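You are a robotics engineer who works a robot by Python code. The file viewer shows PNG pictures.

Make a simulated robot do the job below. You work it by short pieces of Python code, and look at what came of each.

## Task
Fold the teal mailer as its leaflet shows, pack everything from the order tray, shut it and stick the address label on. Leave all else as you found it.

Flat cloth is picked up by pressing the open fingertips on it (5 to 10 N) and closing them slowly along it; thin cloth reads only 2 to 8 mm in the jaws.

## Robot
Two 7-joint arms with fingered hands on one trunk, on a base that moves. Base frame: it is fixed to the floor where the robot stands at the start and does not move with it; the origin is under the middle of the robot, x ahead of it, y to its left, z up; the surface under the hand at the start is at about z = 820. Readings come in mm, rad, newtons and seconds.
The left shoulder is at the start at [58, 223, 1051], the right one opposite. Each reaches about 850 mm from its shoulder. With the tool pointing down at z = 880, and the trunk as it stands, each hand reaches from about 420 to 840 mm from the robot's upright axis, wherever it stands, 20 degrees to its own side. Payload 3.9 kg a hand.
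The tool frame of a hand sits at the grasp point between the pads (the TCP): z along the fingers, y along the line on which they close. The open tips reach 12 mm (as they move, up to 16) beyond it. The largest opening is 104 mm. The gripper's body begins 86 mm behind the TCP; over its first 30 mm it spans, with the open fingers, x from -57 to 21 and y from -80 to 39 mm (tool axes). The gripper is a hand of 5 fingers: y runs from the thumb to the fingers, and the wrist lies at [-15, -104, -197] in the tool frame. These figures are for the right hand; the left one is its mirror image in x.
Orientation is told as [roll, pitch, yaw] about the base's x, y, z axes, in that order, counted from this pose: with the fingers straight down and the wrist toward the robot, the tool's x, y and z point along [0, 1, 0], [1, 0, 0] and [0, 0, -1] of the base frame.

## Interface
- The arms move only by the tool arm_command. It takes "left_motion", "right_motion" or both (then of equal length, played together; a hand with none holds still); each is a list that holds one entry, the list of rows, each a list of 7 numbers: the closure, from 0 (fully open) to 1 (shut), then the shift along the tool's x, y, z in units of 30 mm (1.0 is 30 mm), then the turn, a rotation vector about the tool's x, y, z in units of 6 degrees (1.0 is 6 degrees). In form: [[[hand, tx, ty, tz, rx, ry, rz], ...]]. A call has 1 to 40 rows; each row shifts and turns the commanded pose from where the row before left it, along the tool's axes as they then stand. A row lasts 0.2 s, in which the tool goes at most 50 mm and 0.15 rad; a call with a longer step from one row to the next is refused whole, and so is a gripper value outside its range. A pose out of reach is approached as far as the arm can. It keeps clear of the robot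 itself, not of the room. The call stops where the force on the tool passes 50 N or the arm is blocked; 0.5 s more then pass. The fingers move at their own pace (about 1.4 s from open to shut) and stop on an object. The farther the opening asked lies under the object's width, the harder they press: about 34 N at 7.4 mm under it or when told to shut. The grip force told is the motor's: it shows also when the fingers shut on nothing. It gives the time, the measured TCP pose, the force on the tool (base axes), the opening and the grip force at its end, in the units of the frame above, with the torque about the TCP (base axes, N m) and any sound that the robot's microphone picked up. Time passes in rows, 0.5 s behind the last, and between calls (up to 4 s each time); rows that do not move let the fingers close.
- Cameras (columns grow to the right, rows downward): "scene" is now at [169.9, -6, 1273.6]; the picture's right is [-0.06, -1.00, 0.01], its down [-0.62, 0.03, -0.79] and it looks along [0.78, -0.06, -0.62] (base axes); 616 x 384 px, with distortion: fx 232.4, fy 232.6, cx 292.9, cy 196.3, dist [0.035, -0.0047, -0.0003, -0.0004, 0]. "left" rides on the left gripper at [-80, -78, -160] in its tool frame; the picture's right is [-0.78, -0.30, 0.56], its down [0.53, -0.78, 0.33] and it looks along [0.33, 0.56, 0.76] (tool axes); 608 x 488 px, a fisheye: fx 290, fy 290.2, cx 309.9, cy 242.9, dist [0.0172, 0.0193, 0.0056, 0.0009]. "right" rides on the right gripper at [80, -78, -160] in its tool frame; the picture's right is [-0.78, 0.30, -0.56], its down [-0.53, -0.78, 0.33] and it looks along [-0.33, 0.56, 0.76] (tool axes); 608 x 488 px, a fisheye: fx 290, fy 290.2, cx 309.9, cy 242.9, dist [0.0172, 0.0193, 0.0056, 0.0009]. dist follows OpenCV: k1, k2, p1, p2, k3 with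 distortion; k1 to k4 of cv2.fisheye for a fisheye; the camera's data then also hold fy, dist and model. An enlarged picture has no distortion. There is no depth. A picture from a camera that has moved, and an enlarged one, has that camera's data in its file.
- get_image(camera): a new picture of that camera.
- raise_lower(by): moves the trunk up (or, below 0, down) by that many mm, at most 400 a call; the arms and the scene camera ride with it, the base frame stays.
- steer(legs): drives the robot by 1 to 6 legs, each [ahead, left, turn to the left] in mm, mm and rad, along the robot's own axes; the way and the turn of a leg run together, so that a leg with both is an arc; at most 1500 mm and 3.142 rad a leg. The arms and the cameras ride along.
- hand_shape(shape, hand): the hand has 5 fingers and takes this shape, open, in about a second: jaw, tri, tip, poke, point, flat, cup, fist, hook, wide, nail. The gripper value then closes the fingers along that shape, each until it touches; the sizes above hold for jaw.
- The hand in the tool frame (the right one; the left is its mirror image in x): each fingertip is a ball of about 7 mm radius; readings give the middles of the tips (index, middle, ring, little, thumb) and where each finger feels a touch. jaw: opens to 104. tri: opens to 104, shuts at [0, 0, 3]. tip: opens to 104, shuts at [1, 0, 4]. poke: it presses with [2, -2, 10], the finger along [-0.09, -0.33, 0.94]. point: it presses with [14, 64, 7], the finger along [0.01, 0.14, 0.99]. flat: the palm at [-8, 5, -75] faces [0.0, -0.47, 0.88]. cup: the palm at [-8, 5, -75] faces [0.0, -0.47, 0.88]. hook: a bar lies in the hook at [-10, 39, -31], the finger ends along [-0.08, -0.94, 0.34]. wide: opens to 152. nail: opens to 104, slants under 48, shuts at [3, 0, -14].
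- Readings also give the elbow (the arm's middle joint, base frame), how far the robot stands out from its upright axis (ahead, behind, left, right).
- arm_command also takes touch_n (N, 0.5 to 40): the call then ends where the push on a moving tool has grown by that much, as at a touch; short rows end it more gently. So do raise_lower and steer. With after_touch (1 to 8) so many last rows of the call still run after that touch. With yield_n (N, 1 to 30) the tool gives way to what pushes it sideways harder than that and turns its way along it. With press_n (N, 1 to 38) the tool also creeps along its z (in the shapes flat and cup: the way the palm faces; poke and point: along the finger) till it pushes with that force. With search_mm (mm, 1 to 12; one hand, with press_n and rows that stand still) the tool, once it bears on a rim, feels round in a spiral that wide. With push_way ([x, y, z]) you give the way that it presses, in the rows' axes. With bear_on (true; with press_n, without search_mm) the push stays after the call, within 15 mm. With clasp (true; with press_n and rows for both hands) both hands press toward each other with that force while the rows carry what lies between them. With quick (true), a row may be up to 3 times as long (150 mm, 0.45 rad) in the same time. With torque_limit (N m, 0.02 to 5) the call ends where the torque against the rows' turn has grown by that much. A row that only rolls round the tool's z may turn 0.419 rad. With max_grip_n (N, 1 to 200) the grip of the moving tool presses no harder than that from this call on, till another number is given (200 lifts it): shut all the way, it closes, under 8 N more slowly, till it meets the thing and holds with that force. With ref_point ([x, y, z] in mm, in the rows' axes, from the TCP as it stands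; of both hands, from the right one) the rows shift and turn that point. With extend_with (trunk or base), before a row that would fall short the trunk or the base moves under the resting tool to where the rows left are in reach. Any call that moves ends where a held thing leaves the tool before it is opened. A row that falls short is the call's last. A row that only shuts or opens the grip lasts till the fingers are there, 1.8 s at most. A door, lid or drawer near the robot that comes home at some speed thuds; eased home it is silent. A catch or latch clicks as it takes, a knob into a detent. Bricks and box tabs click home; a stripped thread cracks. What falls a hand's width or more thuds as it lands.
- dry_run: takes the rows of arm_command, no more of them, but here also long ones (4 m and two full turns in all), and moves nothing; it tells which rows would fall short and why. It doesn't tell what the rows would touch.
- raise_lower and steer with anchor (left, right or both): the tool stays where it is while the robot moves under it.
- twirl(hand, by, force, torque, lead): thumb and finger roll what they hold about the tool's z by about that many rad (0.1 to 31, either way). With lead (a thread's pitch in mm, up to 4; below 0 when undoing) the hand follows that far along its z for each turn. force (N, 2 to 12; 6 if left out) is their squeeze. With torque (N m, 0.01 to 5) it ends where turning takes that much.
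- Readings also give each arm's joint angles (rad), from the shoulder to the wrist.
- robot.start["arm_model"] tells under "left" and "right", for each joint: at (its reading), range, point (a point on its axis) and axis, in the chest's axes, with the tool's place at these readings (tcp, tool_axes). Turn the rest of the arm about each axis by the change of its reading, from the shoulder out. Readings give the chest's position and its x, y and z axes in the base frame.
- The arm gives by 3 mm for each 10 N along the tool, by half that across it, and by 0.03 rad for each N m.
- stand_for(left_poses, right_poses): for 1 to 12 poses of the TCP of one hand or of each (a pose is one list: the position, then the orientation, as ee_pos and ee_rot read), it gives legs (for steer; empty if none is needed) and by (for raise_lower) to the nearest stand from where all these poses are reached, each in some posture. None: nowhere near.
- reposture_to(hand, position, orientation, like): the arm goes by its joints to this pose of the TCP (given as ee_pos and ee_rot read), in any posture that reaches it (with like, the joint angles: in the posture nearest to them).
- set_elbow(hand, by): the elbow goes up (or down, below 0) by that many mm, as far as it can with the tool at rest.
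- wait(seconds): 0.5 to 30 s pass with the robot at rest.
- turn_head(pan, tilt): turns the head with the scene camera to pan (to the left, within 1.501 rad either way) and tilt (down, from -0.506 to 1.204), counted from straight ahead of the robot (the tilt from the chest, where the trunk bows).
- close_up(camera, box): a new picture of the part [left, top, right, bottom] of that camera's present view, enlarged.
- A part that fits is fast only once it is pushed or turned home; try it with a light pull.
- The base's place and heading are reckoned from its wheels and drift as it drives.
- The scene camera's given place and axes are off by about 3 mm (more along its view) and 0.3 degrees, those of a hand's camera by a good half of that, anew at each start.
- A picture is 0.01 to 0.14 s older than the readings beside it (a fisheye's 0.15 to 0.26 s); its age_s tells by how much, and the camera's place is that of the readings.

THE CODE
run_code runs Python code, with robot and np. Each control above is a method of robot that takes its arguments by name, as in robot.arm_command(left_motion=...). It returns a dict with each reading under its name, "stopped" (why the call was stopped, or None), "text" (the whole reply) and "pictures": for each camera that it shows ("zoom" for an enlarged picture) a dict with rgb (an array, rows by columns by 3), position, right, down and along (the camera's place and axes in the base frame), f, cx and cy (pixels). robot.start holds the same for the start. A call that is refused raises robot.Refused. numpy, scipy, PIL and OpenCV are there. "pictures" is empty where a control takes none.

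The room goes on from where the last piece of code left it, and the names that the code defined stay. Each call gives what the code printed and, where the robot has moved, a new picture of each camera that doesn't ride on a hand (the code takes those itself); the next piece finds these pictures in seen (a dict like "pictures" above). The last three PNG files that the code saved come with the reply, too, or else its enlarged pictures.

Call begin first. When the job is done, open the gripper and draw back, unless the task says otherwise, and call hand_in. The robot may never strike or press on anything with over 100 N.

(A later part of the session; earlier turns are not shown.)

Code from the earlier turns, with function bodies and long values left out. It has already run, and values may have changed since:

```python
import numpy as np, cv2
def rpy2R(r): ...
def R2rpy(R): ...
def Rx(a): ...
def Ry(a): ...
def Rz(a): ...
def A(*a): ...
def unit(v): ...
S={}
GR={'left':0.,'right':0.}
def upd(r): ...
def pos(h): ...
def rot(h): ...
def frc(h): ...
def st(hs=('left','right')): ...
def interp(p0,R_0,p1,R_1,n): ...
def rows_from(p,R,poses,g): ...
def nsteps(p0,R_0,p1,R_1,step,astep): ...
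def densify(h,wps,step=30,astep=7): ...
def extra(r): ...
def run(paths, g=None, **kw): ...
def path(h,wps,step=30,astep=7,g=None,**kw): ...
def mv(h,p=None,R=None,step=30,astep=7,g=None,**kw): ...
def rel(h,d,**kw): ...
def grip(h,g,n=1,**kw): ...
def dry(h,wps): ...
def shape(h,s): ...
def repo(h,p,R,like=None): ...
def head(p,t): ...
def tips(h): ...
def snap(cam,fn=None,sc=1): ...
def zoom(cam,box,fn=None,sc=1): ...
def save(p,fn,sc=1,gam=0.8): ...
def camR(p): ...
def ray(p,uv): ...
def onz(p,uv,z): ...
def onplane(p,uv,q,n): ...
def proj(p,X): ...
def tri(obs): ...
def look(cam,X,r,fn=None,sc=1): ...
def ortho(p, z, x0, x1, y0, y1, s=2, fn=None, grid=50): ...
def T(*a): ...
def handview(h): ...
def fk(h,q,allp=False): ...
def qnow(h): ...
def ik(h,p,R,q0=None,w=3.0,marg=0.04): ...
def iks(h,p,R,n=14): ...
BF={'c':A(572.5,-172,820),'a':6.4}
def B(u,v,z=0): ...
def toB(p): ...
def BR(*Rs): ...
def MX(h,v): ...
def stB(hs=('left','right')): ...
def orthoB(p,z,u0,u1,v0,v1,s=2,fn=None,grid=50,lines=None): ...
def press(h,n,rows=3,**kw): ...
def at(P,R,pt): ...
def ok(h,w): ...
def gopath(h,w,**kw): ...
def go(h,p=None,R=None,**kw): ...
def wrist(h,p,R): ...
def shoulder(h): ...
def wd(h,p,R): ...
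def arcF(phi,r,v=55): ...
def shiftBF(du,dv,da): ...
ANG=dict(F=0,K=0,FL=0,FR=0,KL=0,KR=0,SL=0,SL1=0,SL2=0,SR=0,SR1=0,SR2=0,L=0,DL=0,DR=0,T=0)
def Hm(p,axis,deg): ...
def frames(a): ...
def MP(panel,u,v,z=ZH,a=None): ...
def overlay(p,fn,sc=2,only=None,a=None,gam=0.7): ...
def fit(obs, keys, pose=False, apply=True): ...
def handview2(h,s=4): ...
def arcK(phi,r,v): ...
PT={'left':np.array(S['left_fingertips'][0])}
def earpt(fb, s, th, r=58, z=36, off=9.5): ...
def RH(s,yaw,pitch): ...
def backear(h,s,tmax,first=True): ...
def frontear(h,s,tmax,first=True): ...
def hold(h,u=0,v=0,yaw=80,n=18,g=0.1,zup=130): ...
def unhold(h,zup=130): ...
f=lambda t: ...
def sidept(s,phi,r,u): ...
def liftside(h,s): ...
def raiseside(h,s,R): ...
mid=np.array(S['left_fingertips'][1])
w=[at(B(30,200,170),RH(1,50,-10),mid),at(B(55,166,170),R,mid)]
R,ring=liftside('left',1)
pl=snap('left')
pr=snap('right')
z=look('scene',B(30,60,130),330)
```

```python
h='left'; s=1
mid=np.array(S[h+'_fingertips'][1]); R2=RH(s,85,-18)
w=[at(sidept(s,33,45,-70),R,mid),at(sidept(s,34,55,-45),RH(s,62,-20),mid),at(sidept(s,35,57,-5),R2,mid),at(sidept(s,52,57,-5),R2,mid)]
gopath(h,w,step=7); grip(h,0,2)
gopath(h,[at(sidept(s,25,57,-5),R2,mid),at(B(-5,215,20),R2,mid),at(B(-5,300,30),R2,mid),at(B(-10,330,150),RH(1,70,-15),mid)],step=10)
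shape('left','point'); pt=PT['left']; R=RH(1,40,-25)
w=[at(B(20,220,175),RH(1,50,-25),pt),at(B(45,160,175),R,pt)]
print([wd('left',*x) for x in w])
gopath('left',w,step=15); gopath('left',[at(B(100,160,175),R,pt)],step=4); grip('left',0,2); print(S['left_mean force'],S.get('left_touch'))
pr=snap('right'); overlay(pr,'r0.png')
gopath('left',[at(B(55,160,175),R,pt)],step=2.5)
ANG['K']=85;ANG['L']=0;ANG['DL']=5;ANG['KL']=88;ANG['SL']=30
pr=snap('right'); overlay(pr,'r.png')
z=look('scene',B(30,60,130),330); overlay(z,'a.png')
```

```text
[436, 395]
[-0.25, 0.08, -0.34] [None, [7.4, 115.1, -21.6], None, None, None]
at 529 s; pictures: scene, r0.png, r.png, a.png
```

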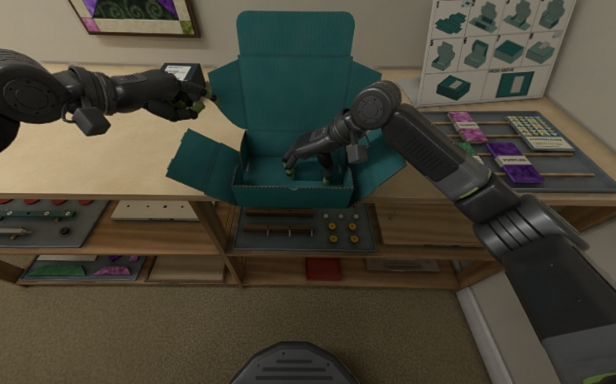

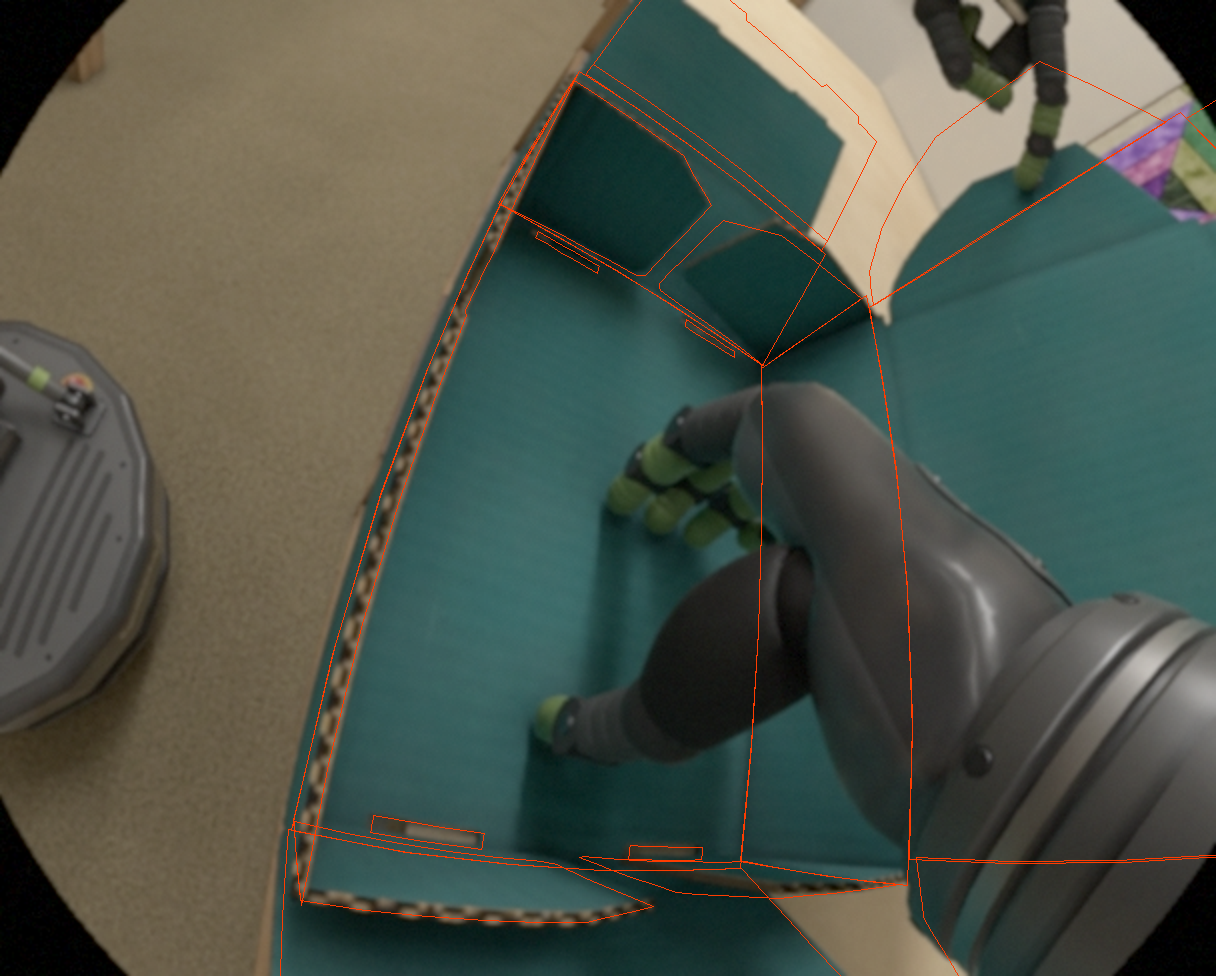

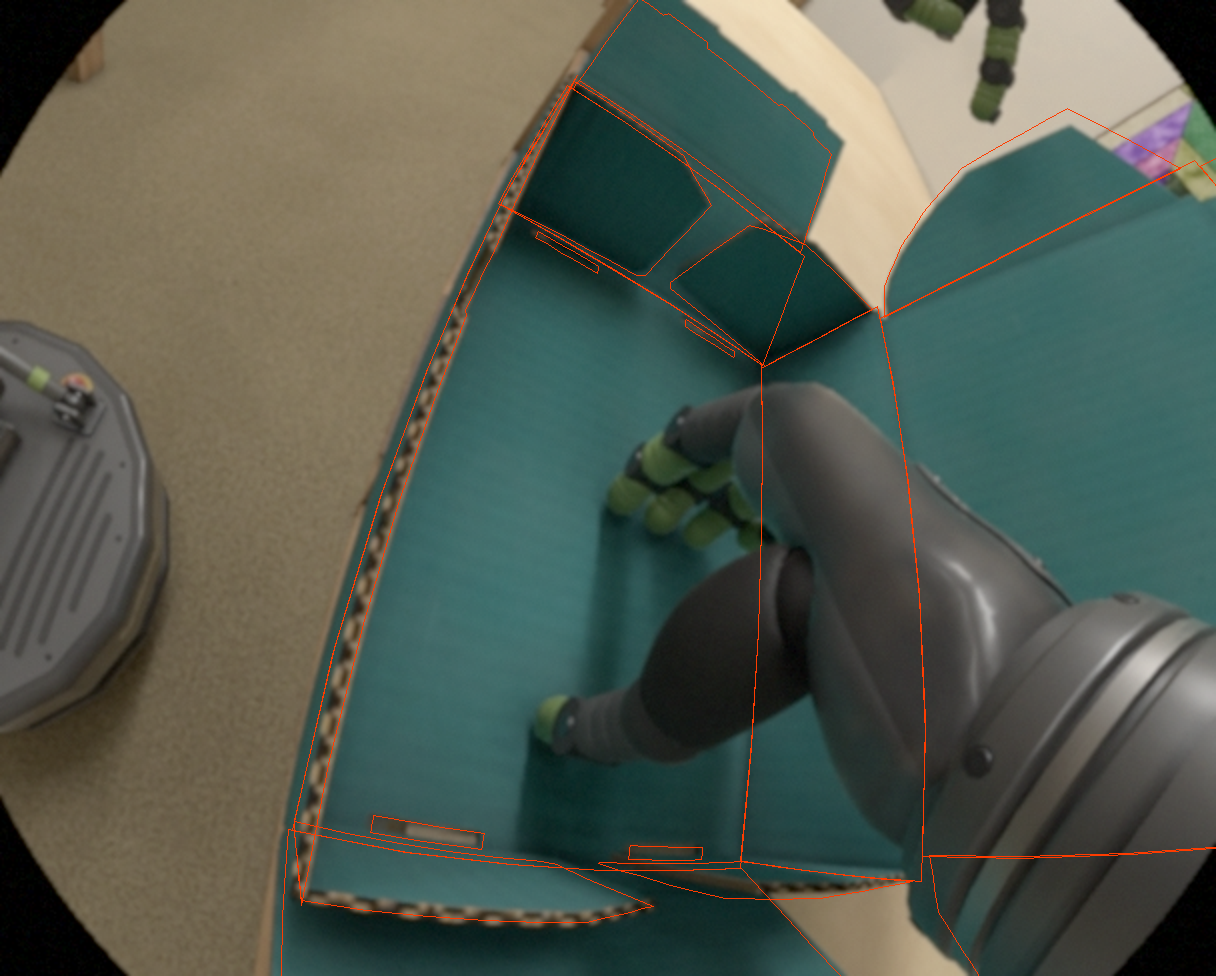

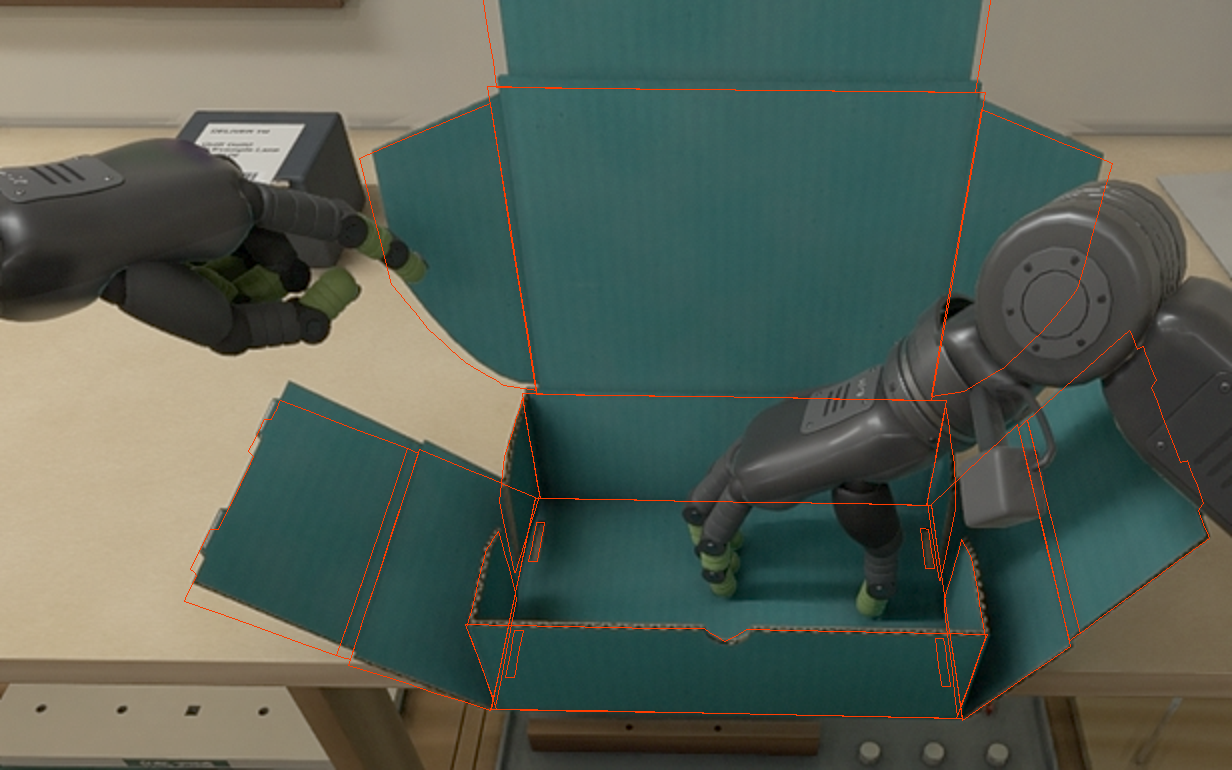

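```python
def upd(r):
    for k in list(S):
        if k.endswith('_touch') or k.endswith('mean force') or 'sound' in k: del S[k]
    for k,v in r.items():
        if k not in('pictures','text'): S[k]=v
    S['text']=r.get('text'); return r
ANG.update(K=84,L=-2,DL=8,SL=35)
gopath('left',[at(B(0,260,170),RH(1,60,-20),pt),at(B(-10,330,130),RH(1,80,-18),pt)],step=15)
rel('right',[0,0,12],step=4); R=rot('right'); go('right',B(-5,-50,26),R,step=5,g=0.42); go('right',B(-5,-50,17),R,step=4); press('right',22,rows=7,bear_on=True); stB('right')
h='left'; s=1
shape(h,'flat'); grip(h,0,2); mid=np.array(S[h+'_fingertips'][1]); R2=RH(s,85,-18)
gopath(h,[at(B(-5,300,28),R2,mid),at(B(-5,215,22),R2,mid)],step=12)
gopath(h,[at(sidept(s,p,58,-5),R2,mid) for p in (20,35,50,65,75)],step=5); grip(h,0,2); print(S[h+'_mean force'])
r=gopath(h,[at(sidept(s,85,58,-5),R2,mid)],step=3,touch_n=3); grip(h,0,3); print(S[h+'_mean force'],toB(tips(h))[1])
ANG['SL']=90
z=look('scene',B(0,110,70),240); overlay(z,'a.png')
pr=snap('right'); overlay(pr,'r.png')
```

```text
>> stopped in row 4 (right hand): the held thing left the tool; the commanded pose is now the measured one
right tcpB [ -4.4 -49.8  14.4] FB [-1.  -2.6 21. ] w 60.6 g 0.1 q [ 1.26  0.48 -0.93  1.59  1.4  -1.35 -0.43] stop None
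[0.27, 1.36, 0.35]
  >> stopped in row 3 (left hand): the force on the tool changed by as much as was asked; the commanded pose now lies on the row's line, as far along as the tool got
[0.08, 4.38, 0.99] [ -6.48 137.98  61.78]
at 551 s; pictures: scene, a.png, r.png
```

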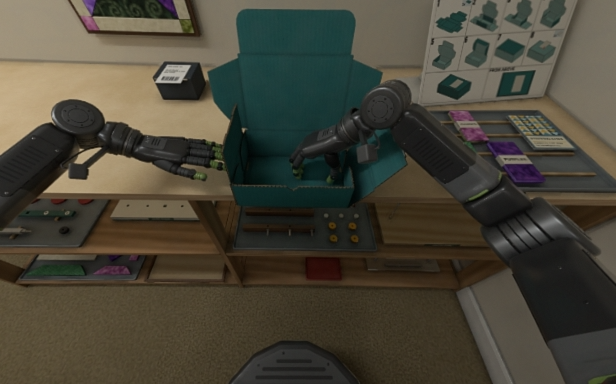

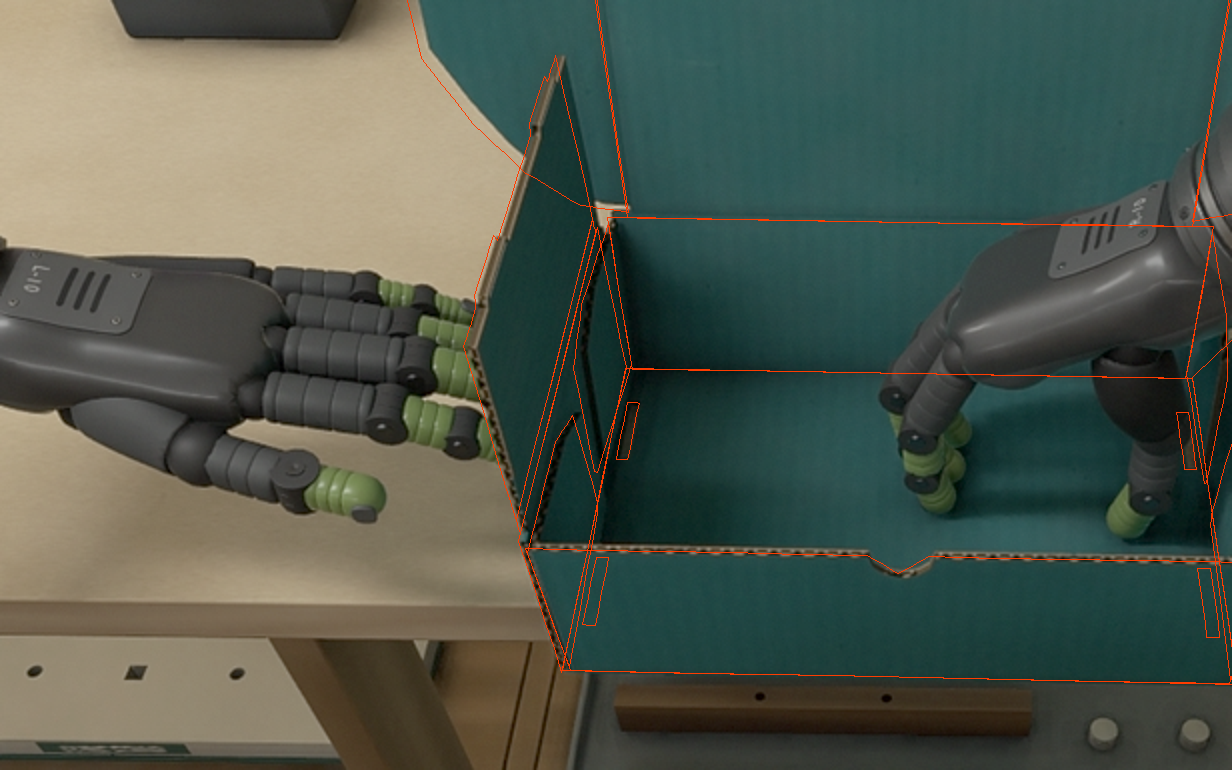

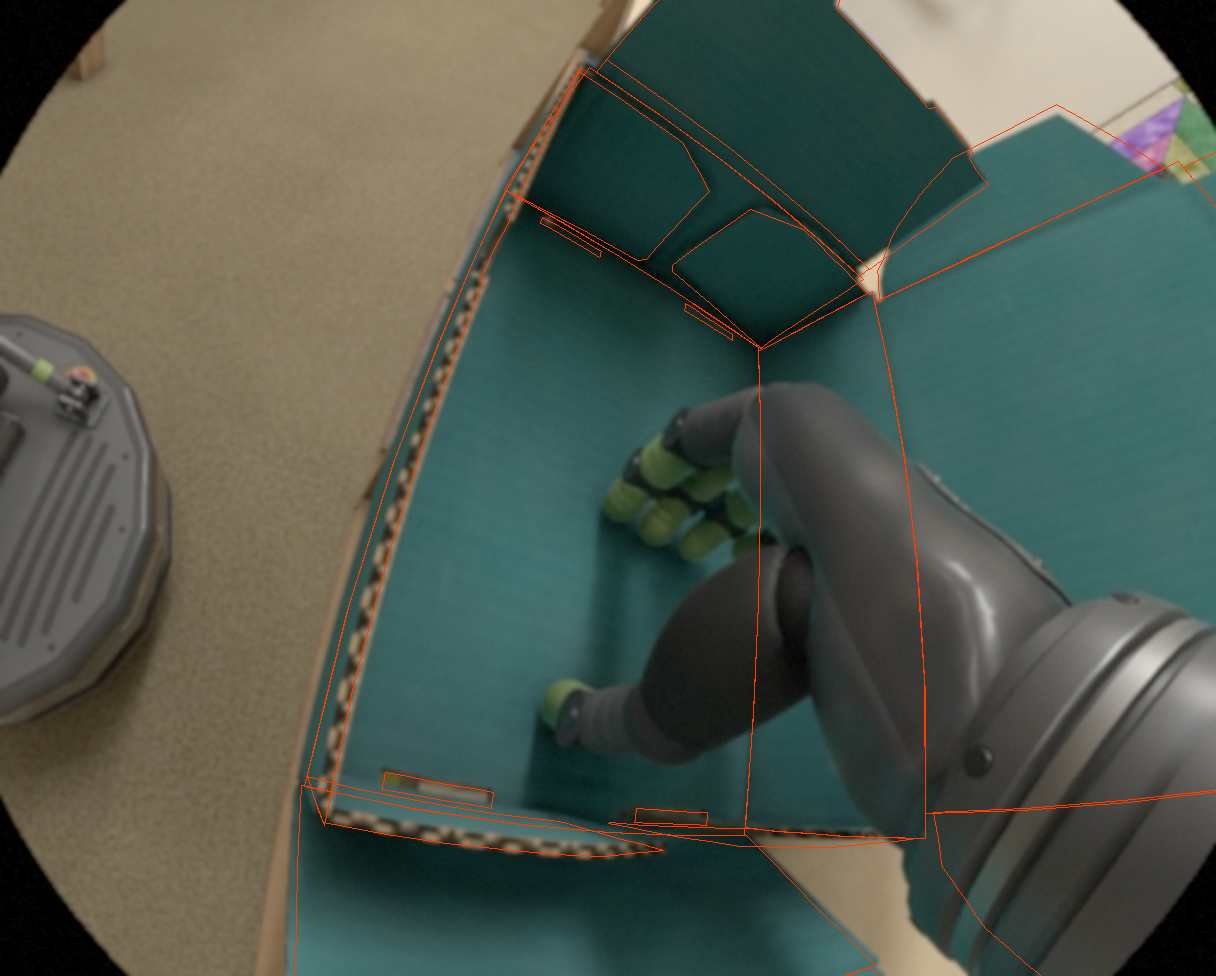

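```python
VO=3.0
gopath(h,[at(sidept(s,60,58,-5),R2,mid),at(B(-5,190,40),R2,mid),at(B(-10,270,70),R2,mid),at(B(-10,300,130),R2,mid)],step=10)
shape(h,'jaw')
def jawpose(s,Pf,Pt,u=-12):
    Pf=np.array(Pf,float);Pt=np.array(Pt,float); d=Pf-Pt; D=np.linalg.norm(d); al=np.degrees(np.arctan2(d[1],-d[0]))
    g=float(np.clip((117.5-D)/102.5,0,1)); m=(Pf+Pt)/2; R=RH(s,90,-al)
    P=B(u,VO+s*(126.5+m[0]),m[1])
    return P-R@A(0,-0.3,3.3),R,g
def fing(th,r=48,off=8.5):
    t=np.radians(th); Hh=A(-6.7*np.sin(t/2),77+6.7*np.cos(t/2))
    return Hh+r*A(-np.sin(t),np.cos(t))+off*A(np.cos(t),np.sin(t))
def rollpose(s,th):
    Pf=fing(th); Pt=Pf+A(57,-57)
    if th>=65: Pt=A(10,np.interp(th,[65,120,180],[50,40,29]))
    return jawpose(s,Pf,Pt)
def runposes(h,L,step=5,astep=4,**kw):
    p,R,g=pos(h),rot(h),GR[h]; poses=[];gs=[]
    assert ok(h,[(q,Q) for q,Q,_ in L])
    for q,Q,gg in L:
        n=nsteps(p,R,q,Q,step,astep); poses+=interp(p,R,q,Q,n); gs+=list(np.linspace(g,gg,n+1)[1:]); p,R,g=q,Q,gg
    for i in range(0,len(poses),40):
        r=upd(robot.arm_command(**{h+'_motion':[rows_from(pos(h),rot(h),poses[i:i+40],gs[i:i+40])]},**kw)); extra(r); GR[h]=float(gs[i:i+40][-1])
        if r['stopped']: break
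    return r
def wz(s,P):
    q=np.atleast_2d(toB(P)); return np.c_[q[:,0],s*(q[:,1]-VO)-126.5,q[:,2]].round(1)
def rep(h):
    s=1 if h=='left' else -1; grip(h,GR[h],2); print('F',S[h+'_mean force'],'w',S[h+'_width'],'g',S[h+'_grasp_force'],'tips',wz(s,tips(h))[[1,4]].tolist(),'touch',S.get(h+'_touch'))
def phase0(s,phi):
    t=np.radians(phi); Pf=A(0,1.5)+128*A(np.cos(t),np.sin(t))+9*A(np.sin(t),-np.cos(t)); return jawpose(s,Pf,Pf+A(57,-57))
L0=[jawpose(s,(135,120),(192,63)),jawpose(s,(105,100),(162,43))]
print([wd(h,*x[:2]) for x in L0+[rollpose(s,t) for t in (0,60,120,180)]])
runposes(h,L0,step=12,astep=6); rep(h)
runposes(h,[phase0(s,p) for p in (55,65,75,85)]+[rollpose(s,0)]); rep(h)
for t in (25,50,75):
    runposes(h,[rollpose(s,t-12),rollpose(s,t)]); rep(h)
ANG.update(SL1=38,SL2=37)
z=look('scene',B(0,110,70),170); overlay(z,'a.png')
pr=snap('right'); overlay(pr,'r.png')
```

```text
[580, 568, 525, 514, 499, 494]
F [0.04, -0.08, 0.23] w 66.7 g 0.0 tips [[0.7, 104.0, 100.9], [-9.8, 162.8, 44.1]] touch None
F [0.47, 0.31, 0.14] w 67.7 g 0.1 tips [[-4.1, 8.7, 131.5], [-15.7, 67.5, 73.7]] touch [[-9.7, 42.5, 11.4], None, None, None, None]
F [-0.03, 1.98, 0.17] w 67.7 g 0.0 tips [[-2.3, -15.4, 131.5], [-13.6, 41.8, 73.9]] touch [[-9.9, 42.9, 12.3], None, None, None, None]
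F [0.3, 2.3, 1.98] w 67.8 g 0.1 tips [[-0.0, -33.4, 121.6], [-11.7, 24.3, 64.3]] touch [None, [10.2, 39.3, 12.3], None, None, None]
F [-0.45, 1.04, 1.41] w 68.1 g 0.0 tips [[-1.3, -49.4, 101.5], [-12.1, 10.1, 46.1]] touch [None, [9.6, 39.6, 11.9], None, None, None]
at 573 s; pictures: scene, a.png, r.png
```

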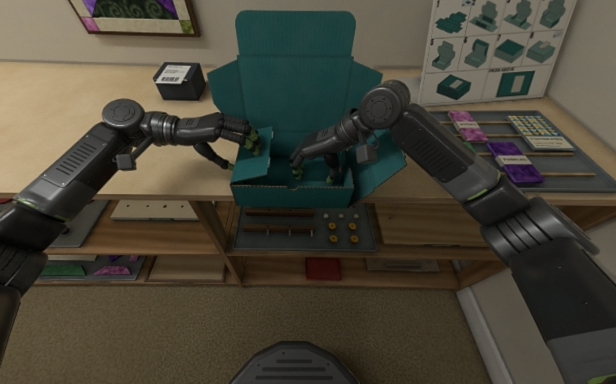

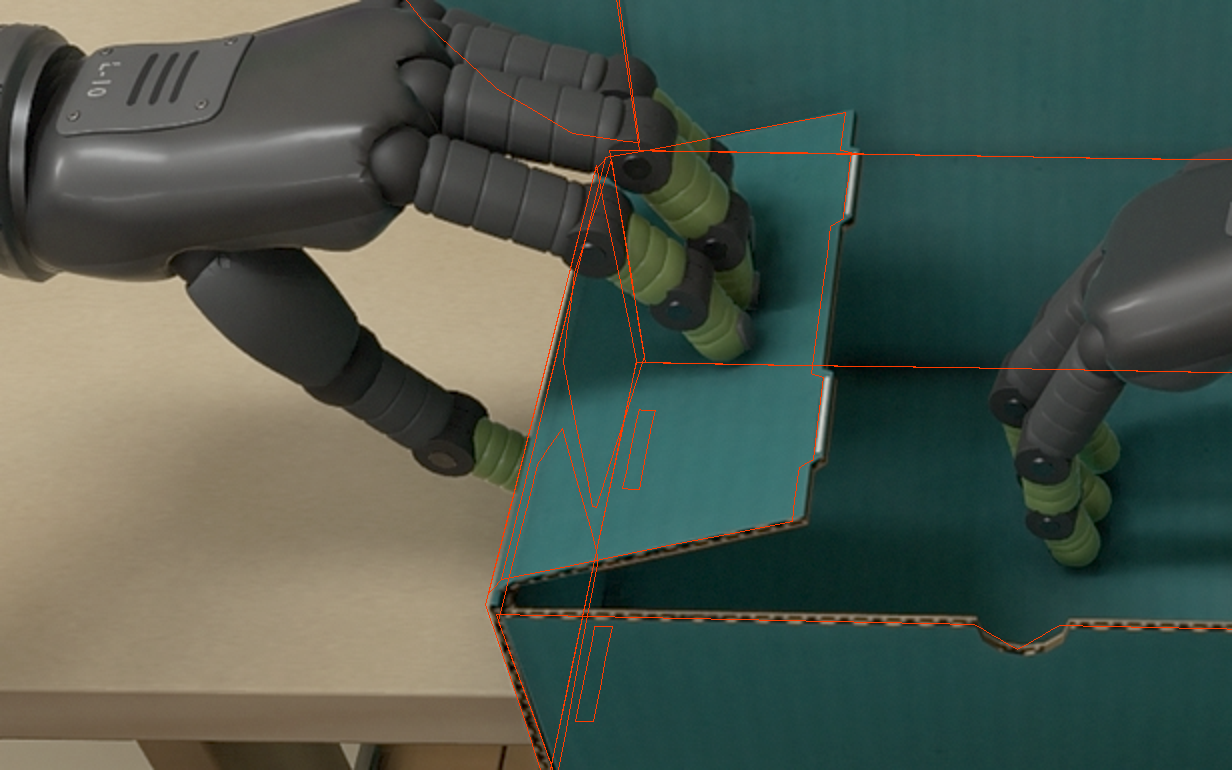

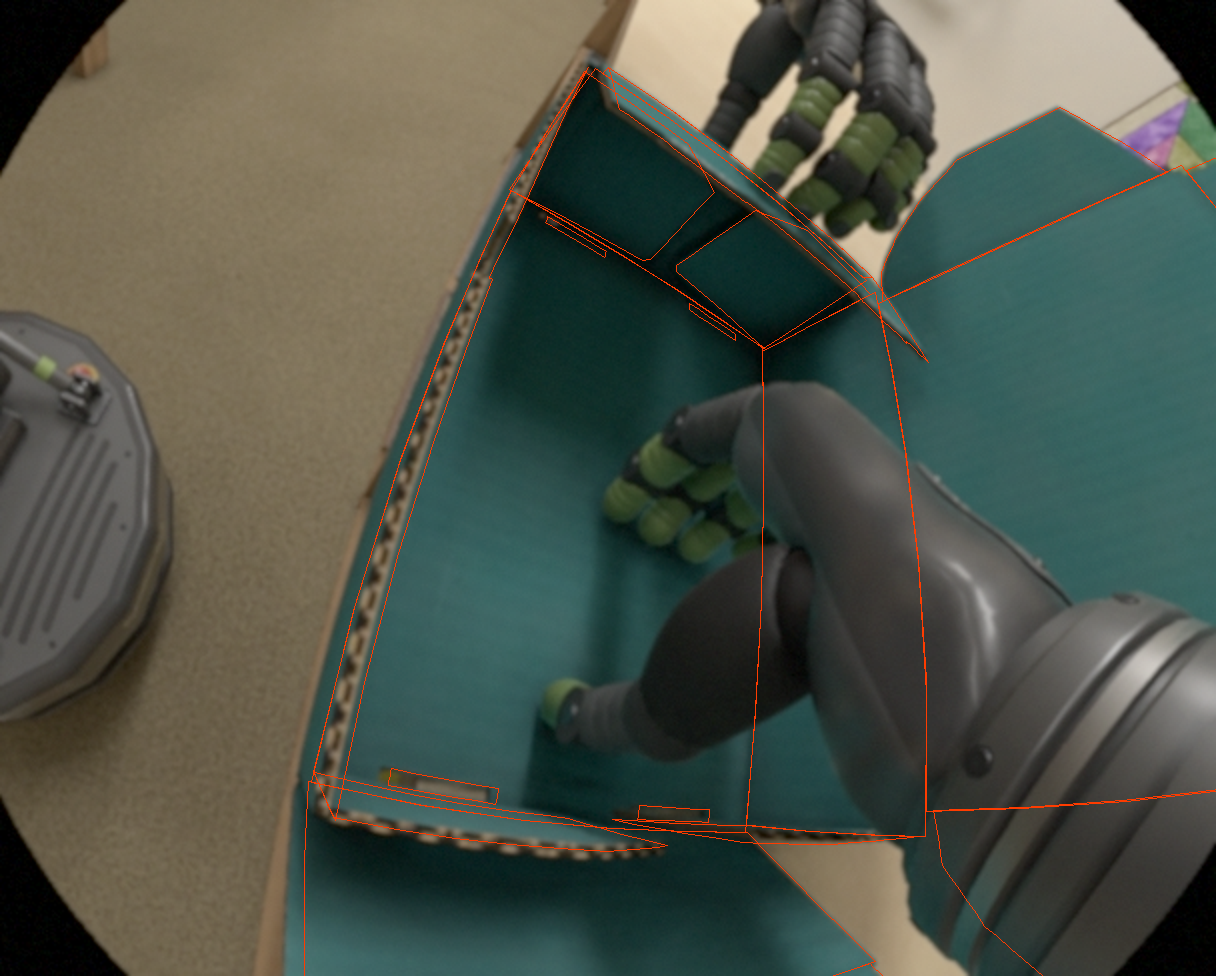

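```python
for t in (90,105,120,135):
    runposes(h,[rollpose(s,t)],step=6,astep=5); rep(h)
ANG.update(SL1=68,SL2=67)
z=look('scene',B(0,110,60),150); overlay(z,'a.png')
pr=snap('right'); overlay(pr,'r.png')
zl=look('left',B(-82,120,60),60,'l.png',1.5)
```

```text
F [0.21, 0.59, 1.3] w 64.7 g 0.1 tips [[1.2, -52.8, 91.3], [-9.6, 12.8, 45.4]] touch [None, [11.5, 39.7, 12.3], None, None, None]
F [-0.08, -0.79, 1.93] w 58.6 g 0.0 tips [[-1.0, -56.2, 77.2], [-11.7, 8.6, 44.3]] touch [None, [13.0, 35.5, 11.6], None, None, None]
F [0.4, 0.7, 1.96] w 45.9 g 0.7 tips [[-0.9, -51.2, 62.6], [-12.6, 6.8, 41.1]] touch [[-5.4, 26.0, 8.1], [10.7, 26.0, 8.0], None, None, [0.4, -25.4, 4.7]]
F [-0.38, -0.79, 2.61] w 38.2 g 0.2 tips [[-0.7, -42.7, 49.7], [-12.7, 9.5, 37.2]] touch [[-6.3, 21.6, 6.8], [10.9, 22.7, 6.2], [25.9, 20.0, 4.4], None, [-0.8, -19.0, 5.5]]
at 580 s; pictures: scene, a.png, r.png, l.png
```

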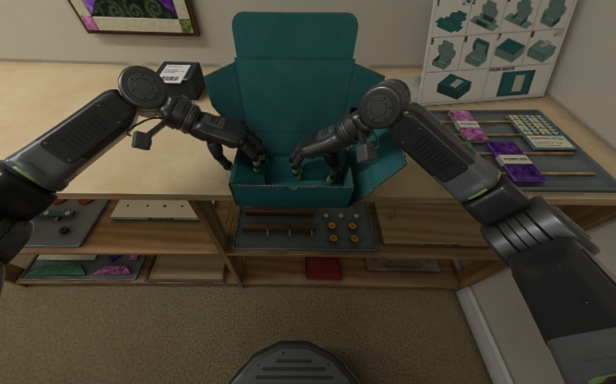

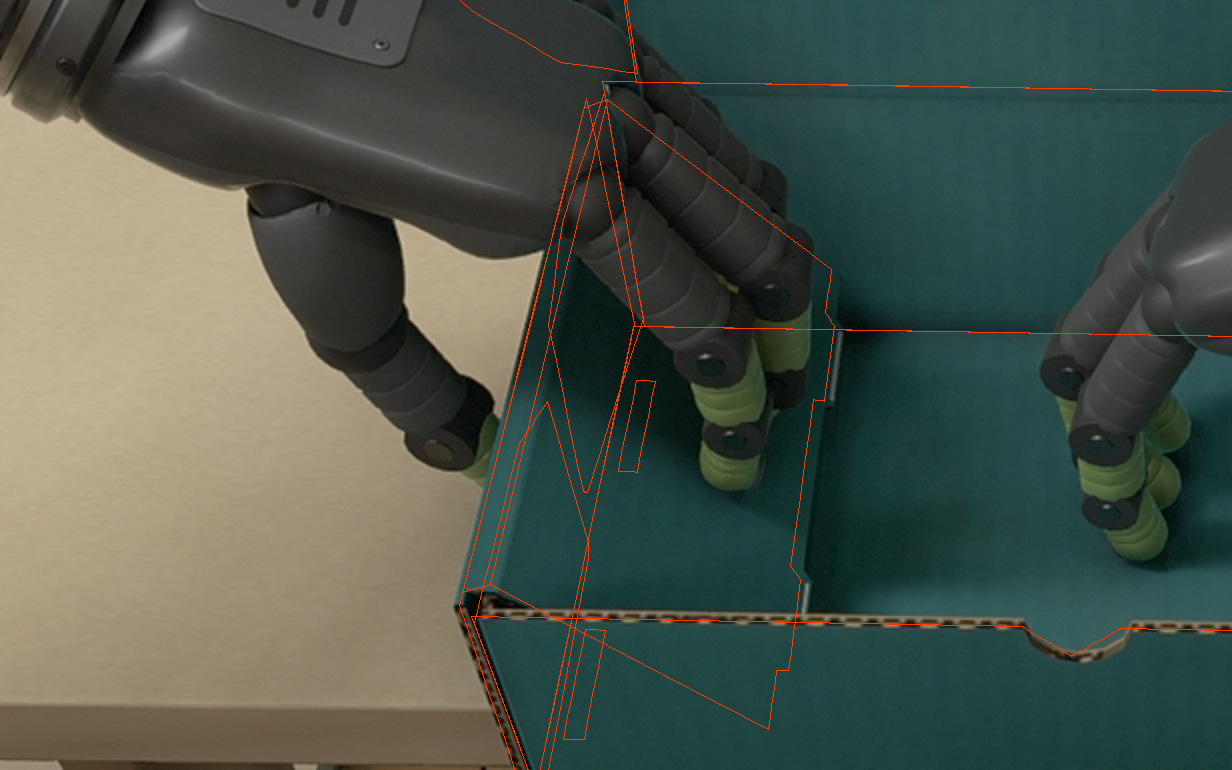

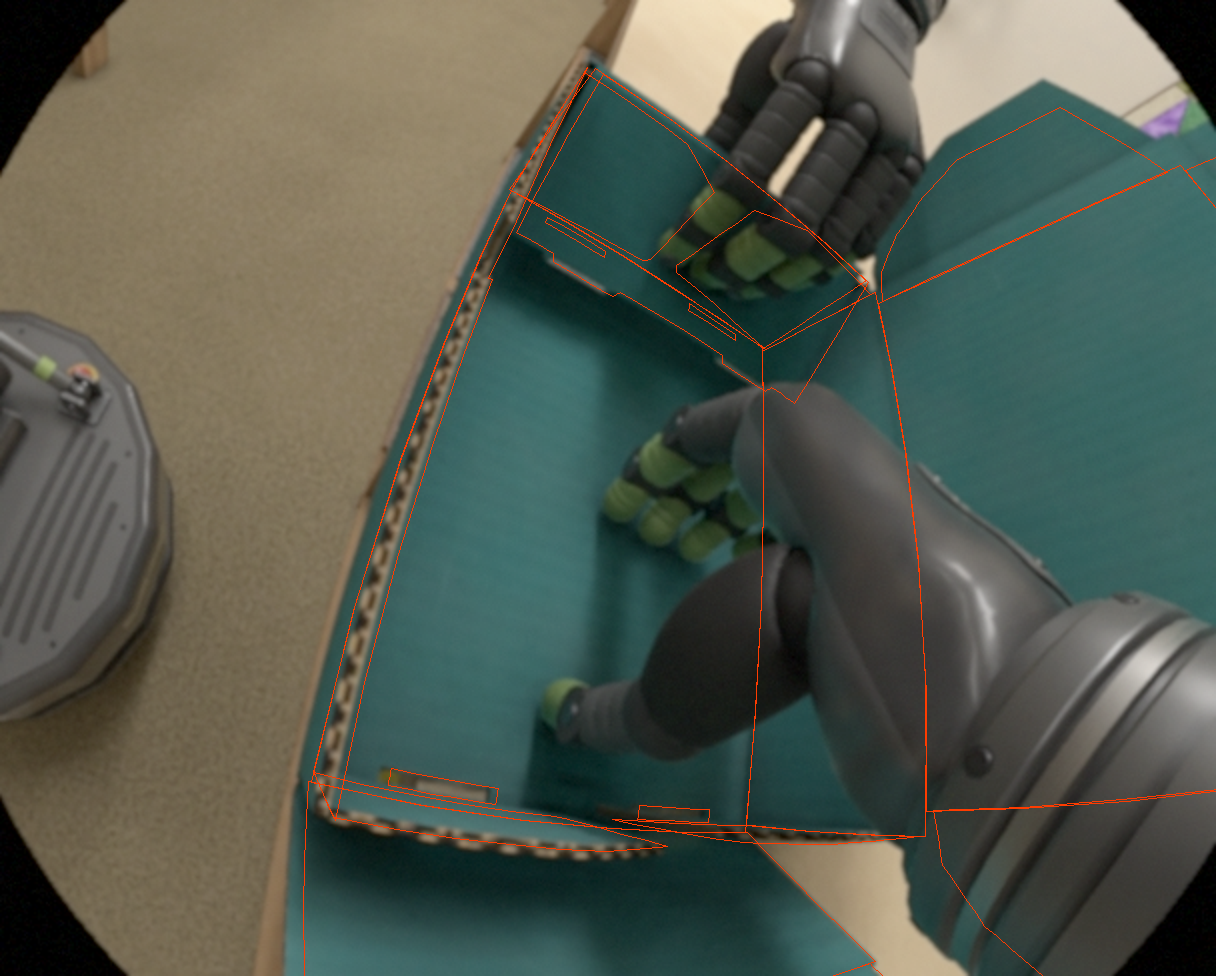

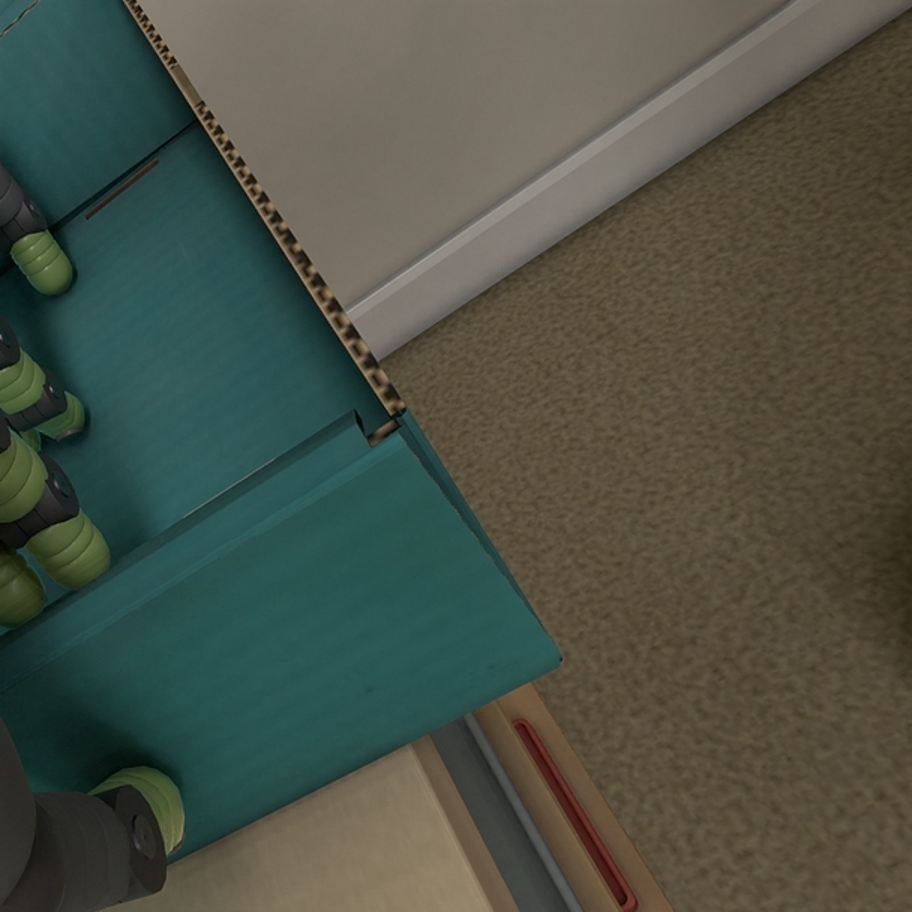

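```python
ANG['K']=88
for t in (150,163,172,180):
    runposes(h,[rollpose(s,t)],step=6,astep=5,max_grip_n=20); rep(h)
ANG.update(SL1=90,SL2=90)
z=look('scene',B(0,110,40),130); overlay(z,'a.png')
zr=look('right',B(0,115,20),100,'r.png',1.6)
```

```text
F [-0.25, 1.19, 2.74] w 31.8 g 1.2 tips [[-1.9, -40.6, 41.2], [-11.8, 7.3, 34.4]] touch [[-5.5, 17.6, 5.8], [11.3, 18.3, 6.0], None, None, [-0.2, -15.7, 4.5]]
F [-0.47, 0.07, 3.14] w 25.2 g 5.8 tips [[0.1, -30.2, 33.3], [-11.1, 9.6, 31.8]] touch [[-6.2, 13.8, 4.5], None, None, None, [-0.6, -11.0, 2.9]]
F [2.91, -5.63, 1.53] w 21.0 g 18.5 tips [[-1.0, -28.8, 33.2], [-11.8, 4.6, 32.9]] touch [[-5.7, 15.0, 5.1], [10.9, 13.6, 5.3], [27.8, 12.6, 2.4], None, [-0.2, -8.9, 2.5]]
F [1.32, -11.09, 4.59] w 21.0 g 19.9 tips [[-2.5, -25.1, 32.6], [-13.0, 6.6, 33.5]] touch [[-5.9, 14.9, 4.7], [12.2, 14.8, 5.8], [26.4, 13.8, 2.7], None, [0.2, -7.8, 2.2]]
at 587 s; pictures: scene, a.png, r.png
```

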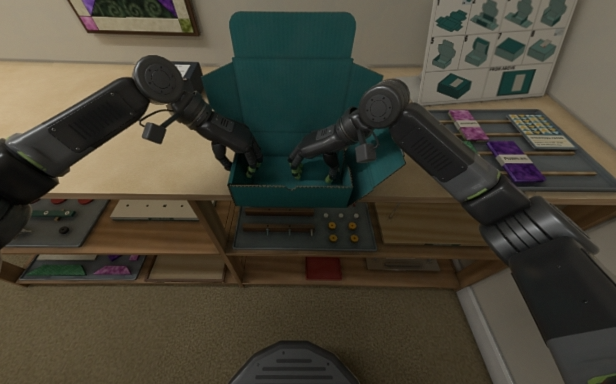

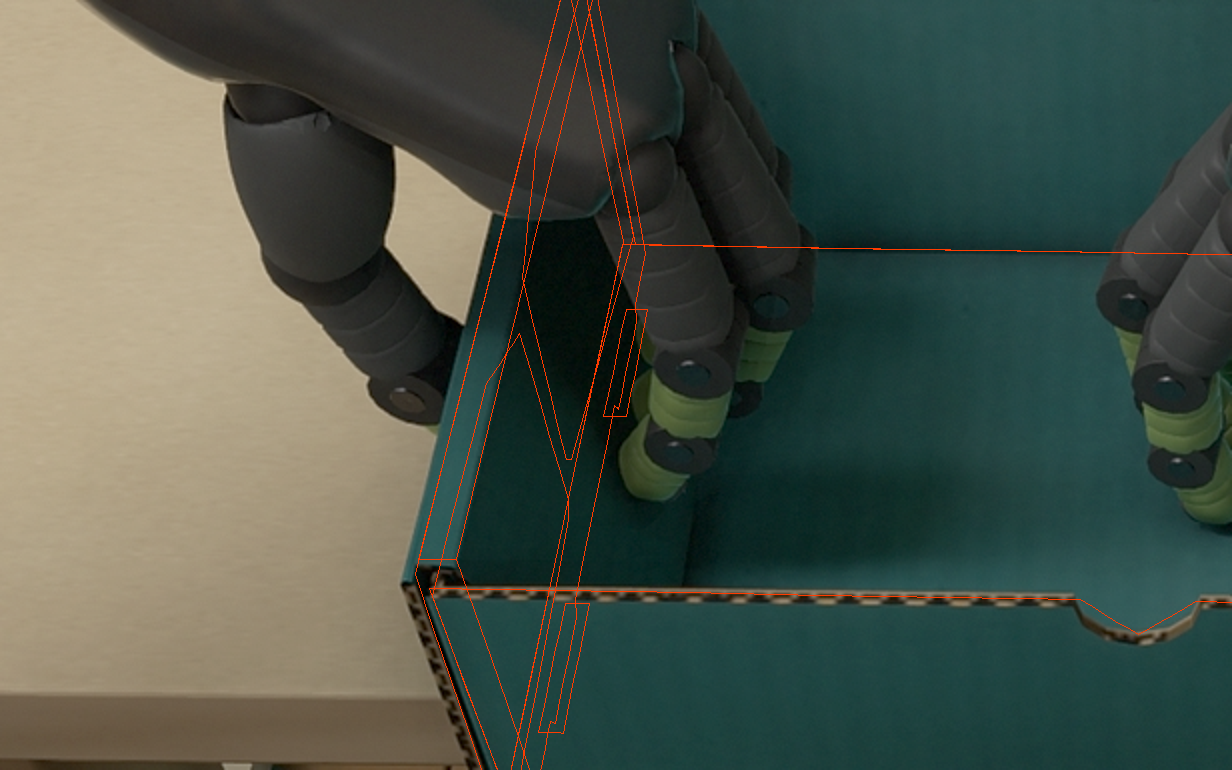

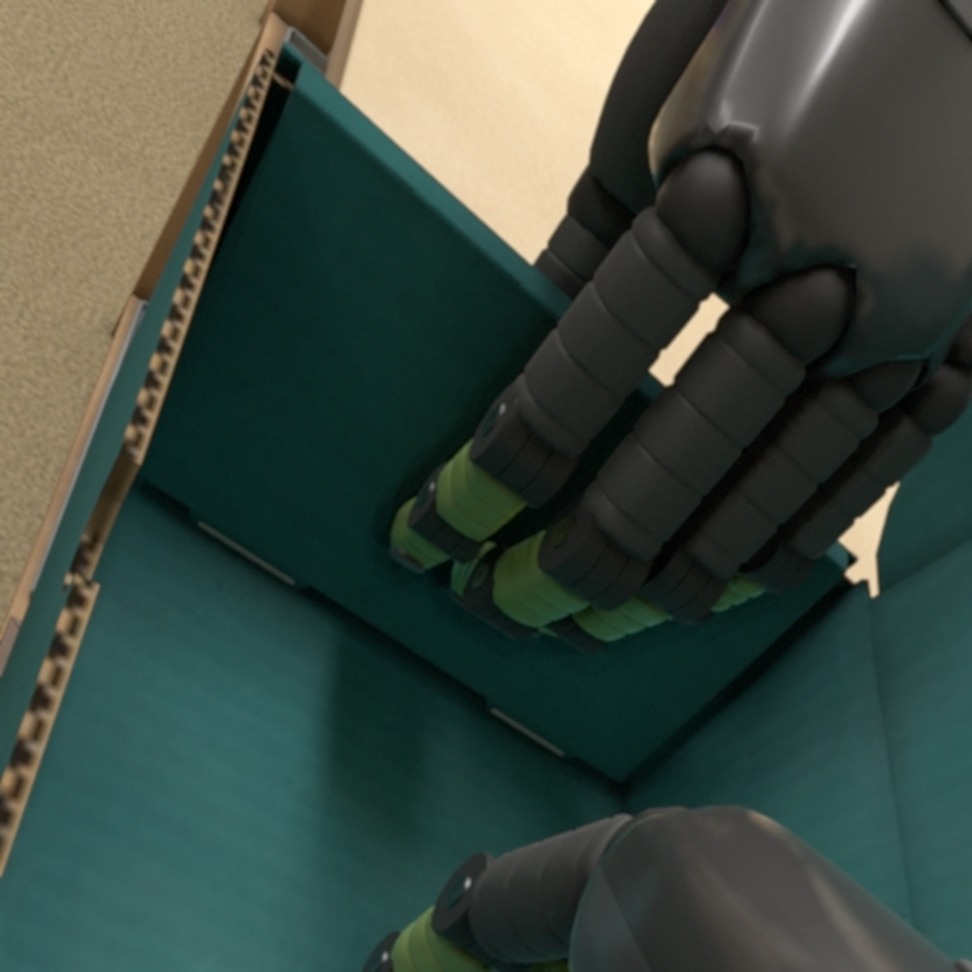

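```python
def lowpose(s,th,r=62,zt=None):
    Pf=fing(th,r); return jawpose(s,Pf,A(9.5,Pf[1]-2 if zt is None else zt))
runposes(h,[rollpose(s,155)],step=4,astep=4); rep(h)
runposes(h,[lowpose(s,150)],step=4,astep=4); rep(h)
runposes(h,[lowpose(s,162)],step=4,astep=4,max_grip_n=30); rep(h)
p,R,g=lowpose(s,168); runposes(h,[(p,R,0.86)],step=4,astep=4,max_grip_n=30); rep(h)
zr=look('right',B(0,115,20),100,'r.png',1.6)
```

```text
F [-0.52, -0.83, 1.0] w 30.8 g 0.1 tips [[0.2, -31.9, 34.6], [-11.4, 9.9, 32.6]] touch [[-5.5, 17.5, 5.7], [12.1, 16.8, 5.1], None, None, None]
F [0.54, -0.92, 0.41] w 41.4 g 0.1 tips [[-0.5, -45.7, 28.2], [-11.6, 11.1, 27.5]] touch [[-5.8, 22.8, 7.1], None, None, None, None]
F [1.32, 2.69, 1.77] w 28.2 g 2.1 tips [[-0.4, -32.1, 22.6], [-12.3, 9.4, 21.0]] touch [[-6.3, 15.2, 5.2], [10.4, 14.9, 4.8], None, None, [-0.1, -13.0, 1.3]]
F [0.93, 4.76, 5.09] w 22.8 g 29.9 tips [[-1.1, -25.0, 19.3], [-13.9, 7.8, 19.8]] touch [[-6.4, 12.6, 3.9], [10.4, 12.1, 3.3], [26.7, 12.0, -0.7], None, [-1.4, -10.3, 2.0]]
at 595 s; pictures: scene, r.png
```

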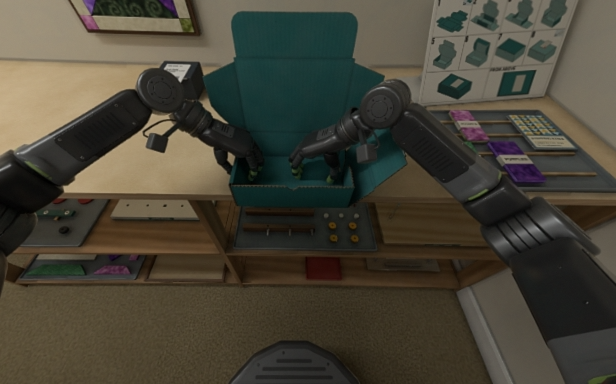

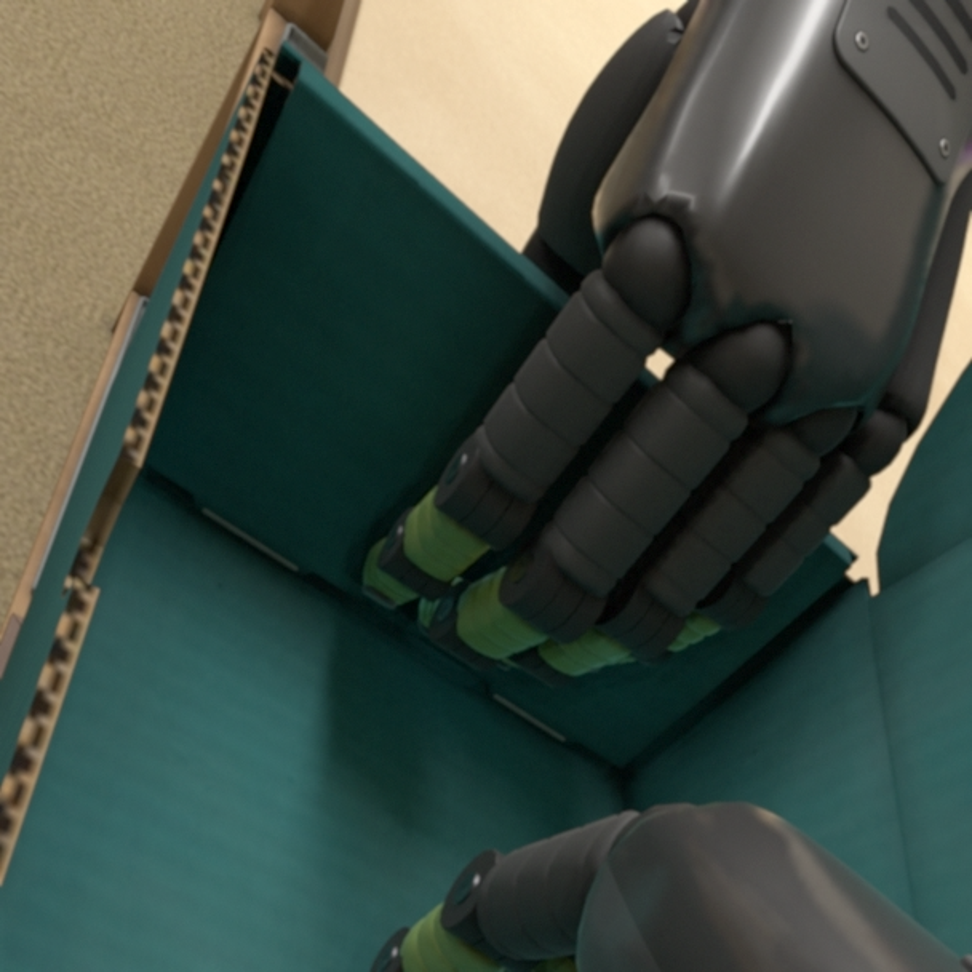

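```python
def tilt(h,dal,dw=0,dz=0,g=None,**kw):
    s=1 if h=='left' else -1; c=tips(h)[4]; Q=Rz(BF['a'])@Rx(-s*dal)@Rz(-BF['a'])
    p=c+Q@(pos(h)-c)+Rz(BF['a'])@A(0,s*dw,dz)
    return runposes(h,[(p,Q@rot(h),GR[h] if g is None else g)],step=1.5,astep=1.5,**kw)
tilt(h,5,1.5,1,g=1.0,max_grip_n=30); rep(h)
tilt(h,5,1.5,0,g=1.0,max_grip_n=30); rep(h); print(np.degrees(R2rpy(rot(h))))
zr=look('right',B(0,115,20),100,'r.png',1.6)
```

```text
F [-0.19, 6.89, 0.64] w 20.2 g 30.1 tips [[-2.4, -22.2, 20.7], [-13.8, 5.2, 19.2]] touch [[-6.9, 10.7, 2.9], [11.4, 10.6, 2.1], [26.7, 10.1, -0.9], None, [-1.1, -6.1, 1.3]]
F [1.24, 7.8, 0.23] w 13.1 g 29.7 tips [[-2.7, -14.9, 21.1], [-13.6, 3.7, 19.2]] touch [[-8.0, 5.4, 1.9], [9.5, 6.4, 1.1], [26.6, 6.2, -1.9], [41.3, 9.1, -12.7], [-0.9, -3.1, 0.2]]
[ -0.34 -12.72 -91.5 ]
at 599 s; pictures: scene, r.png
```

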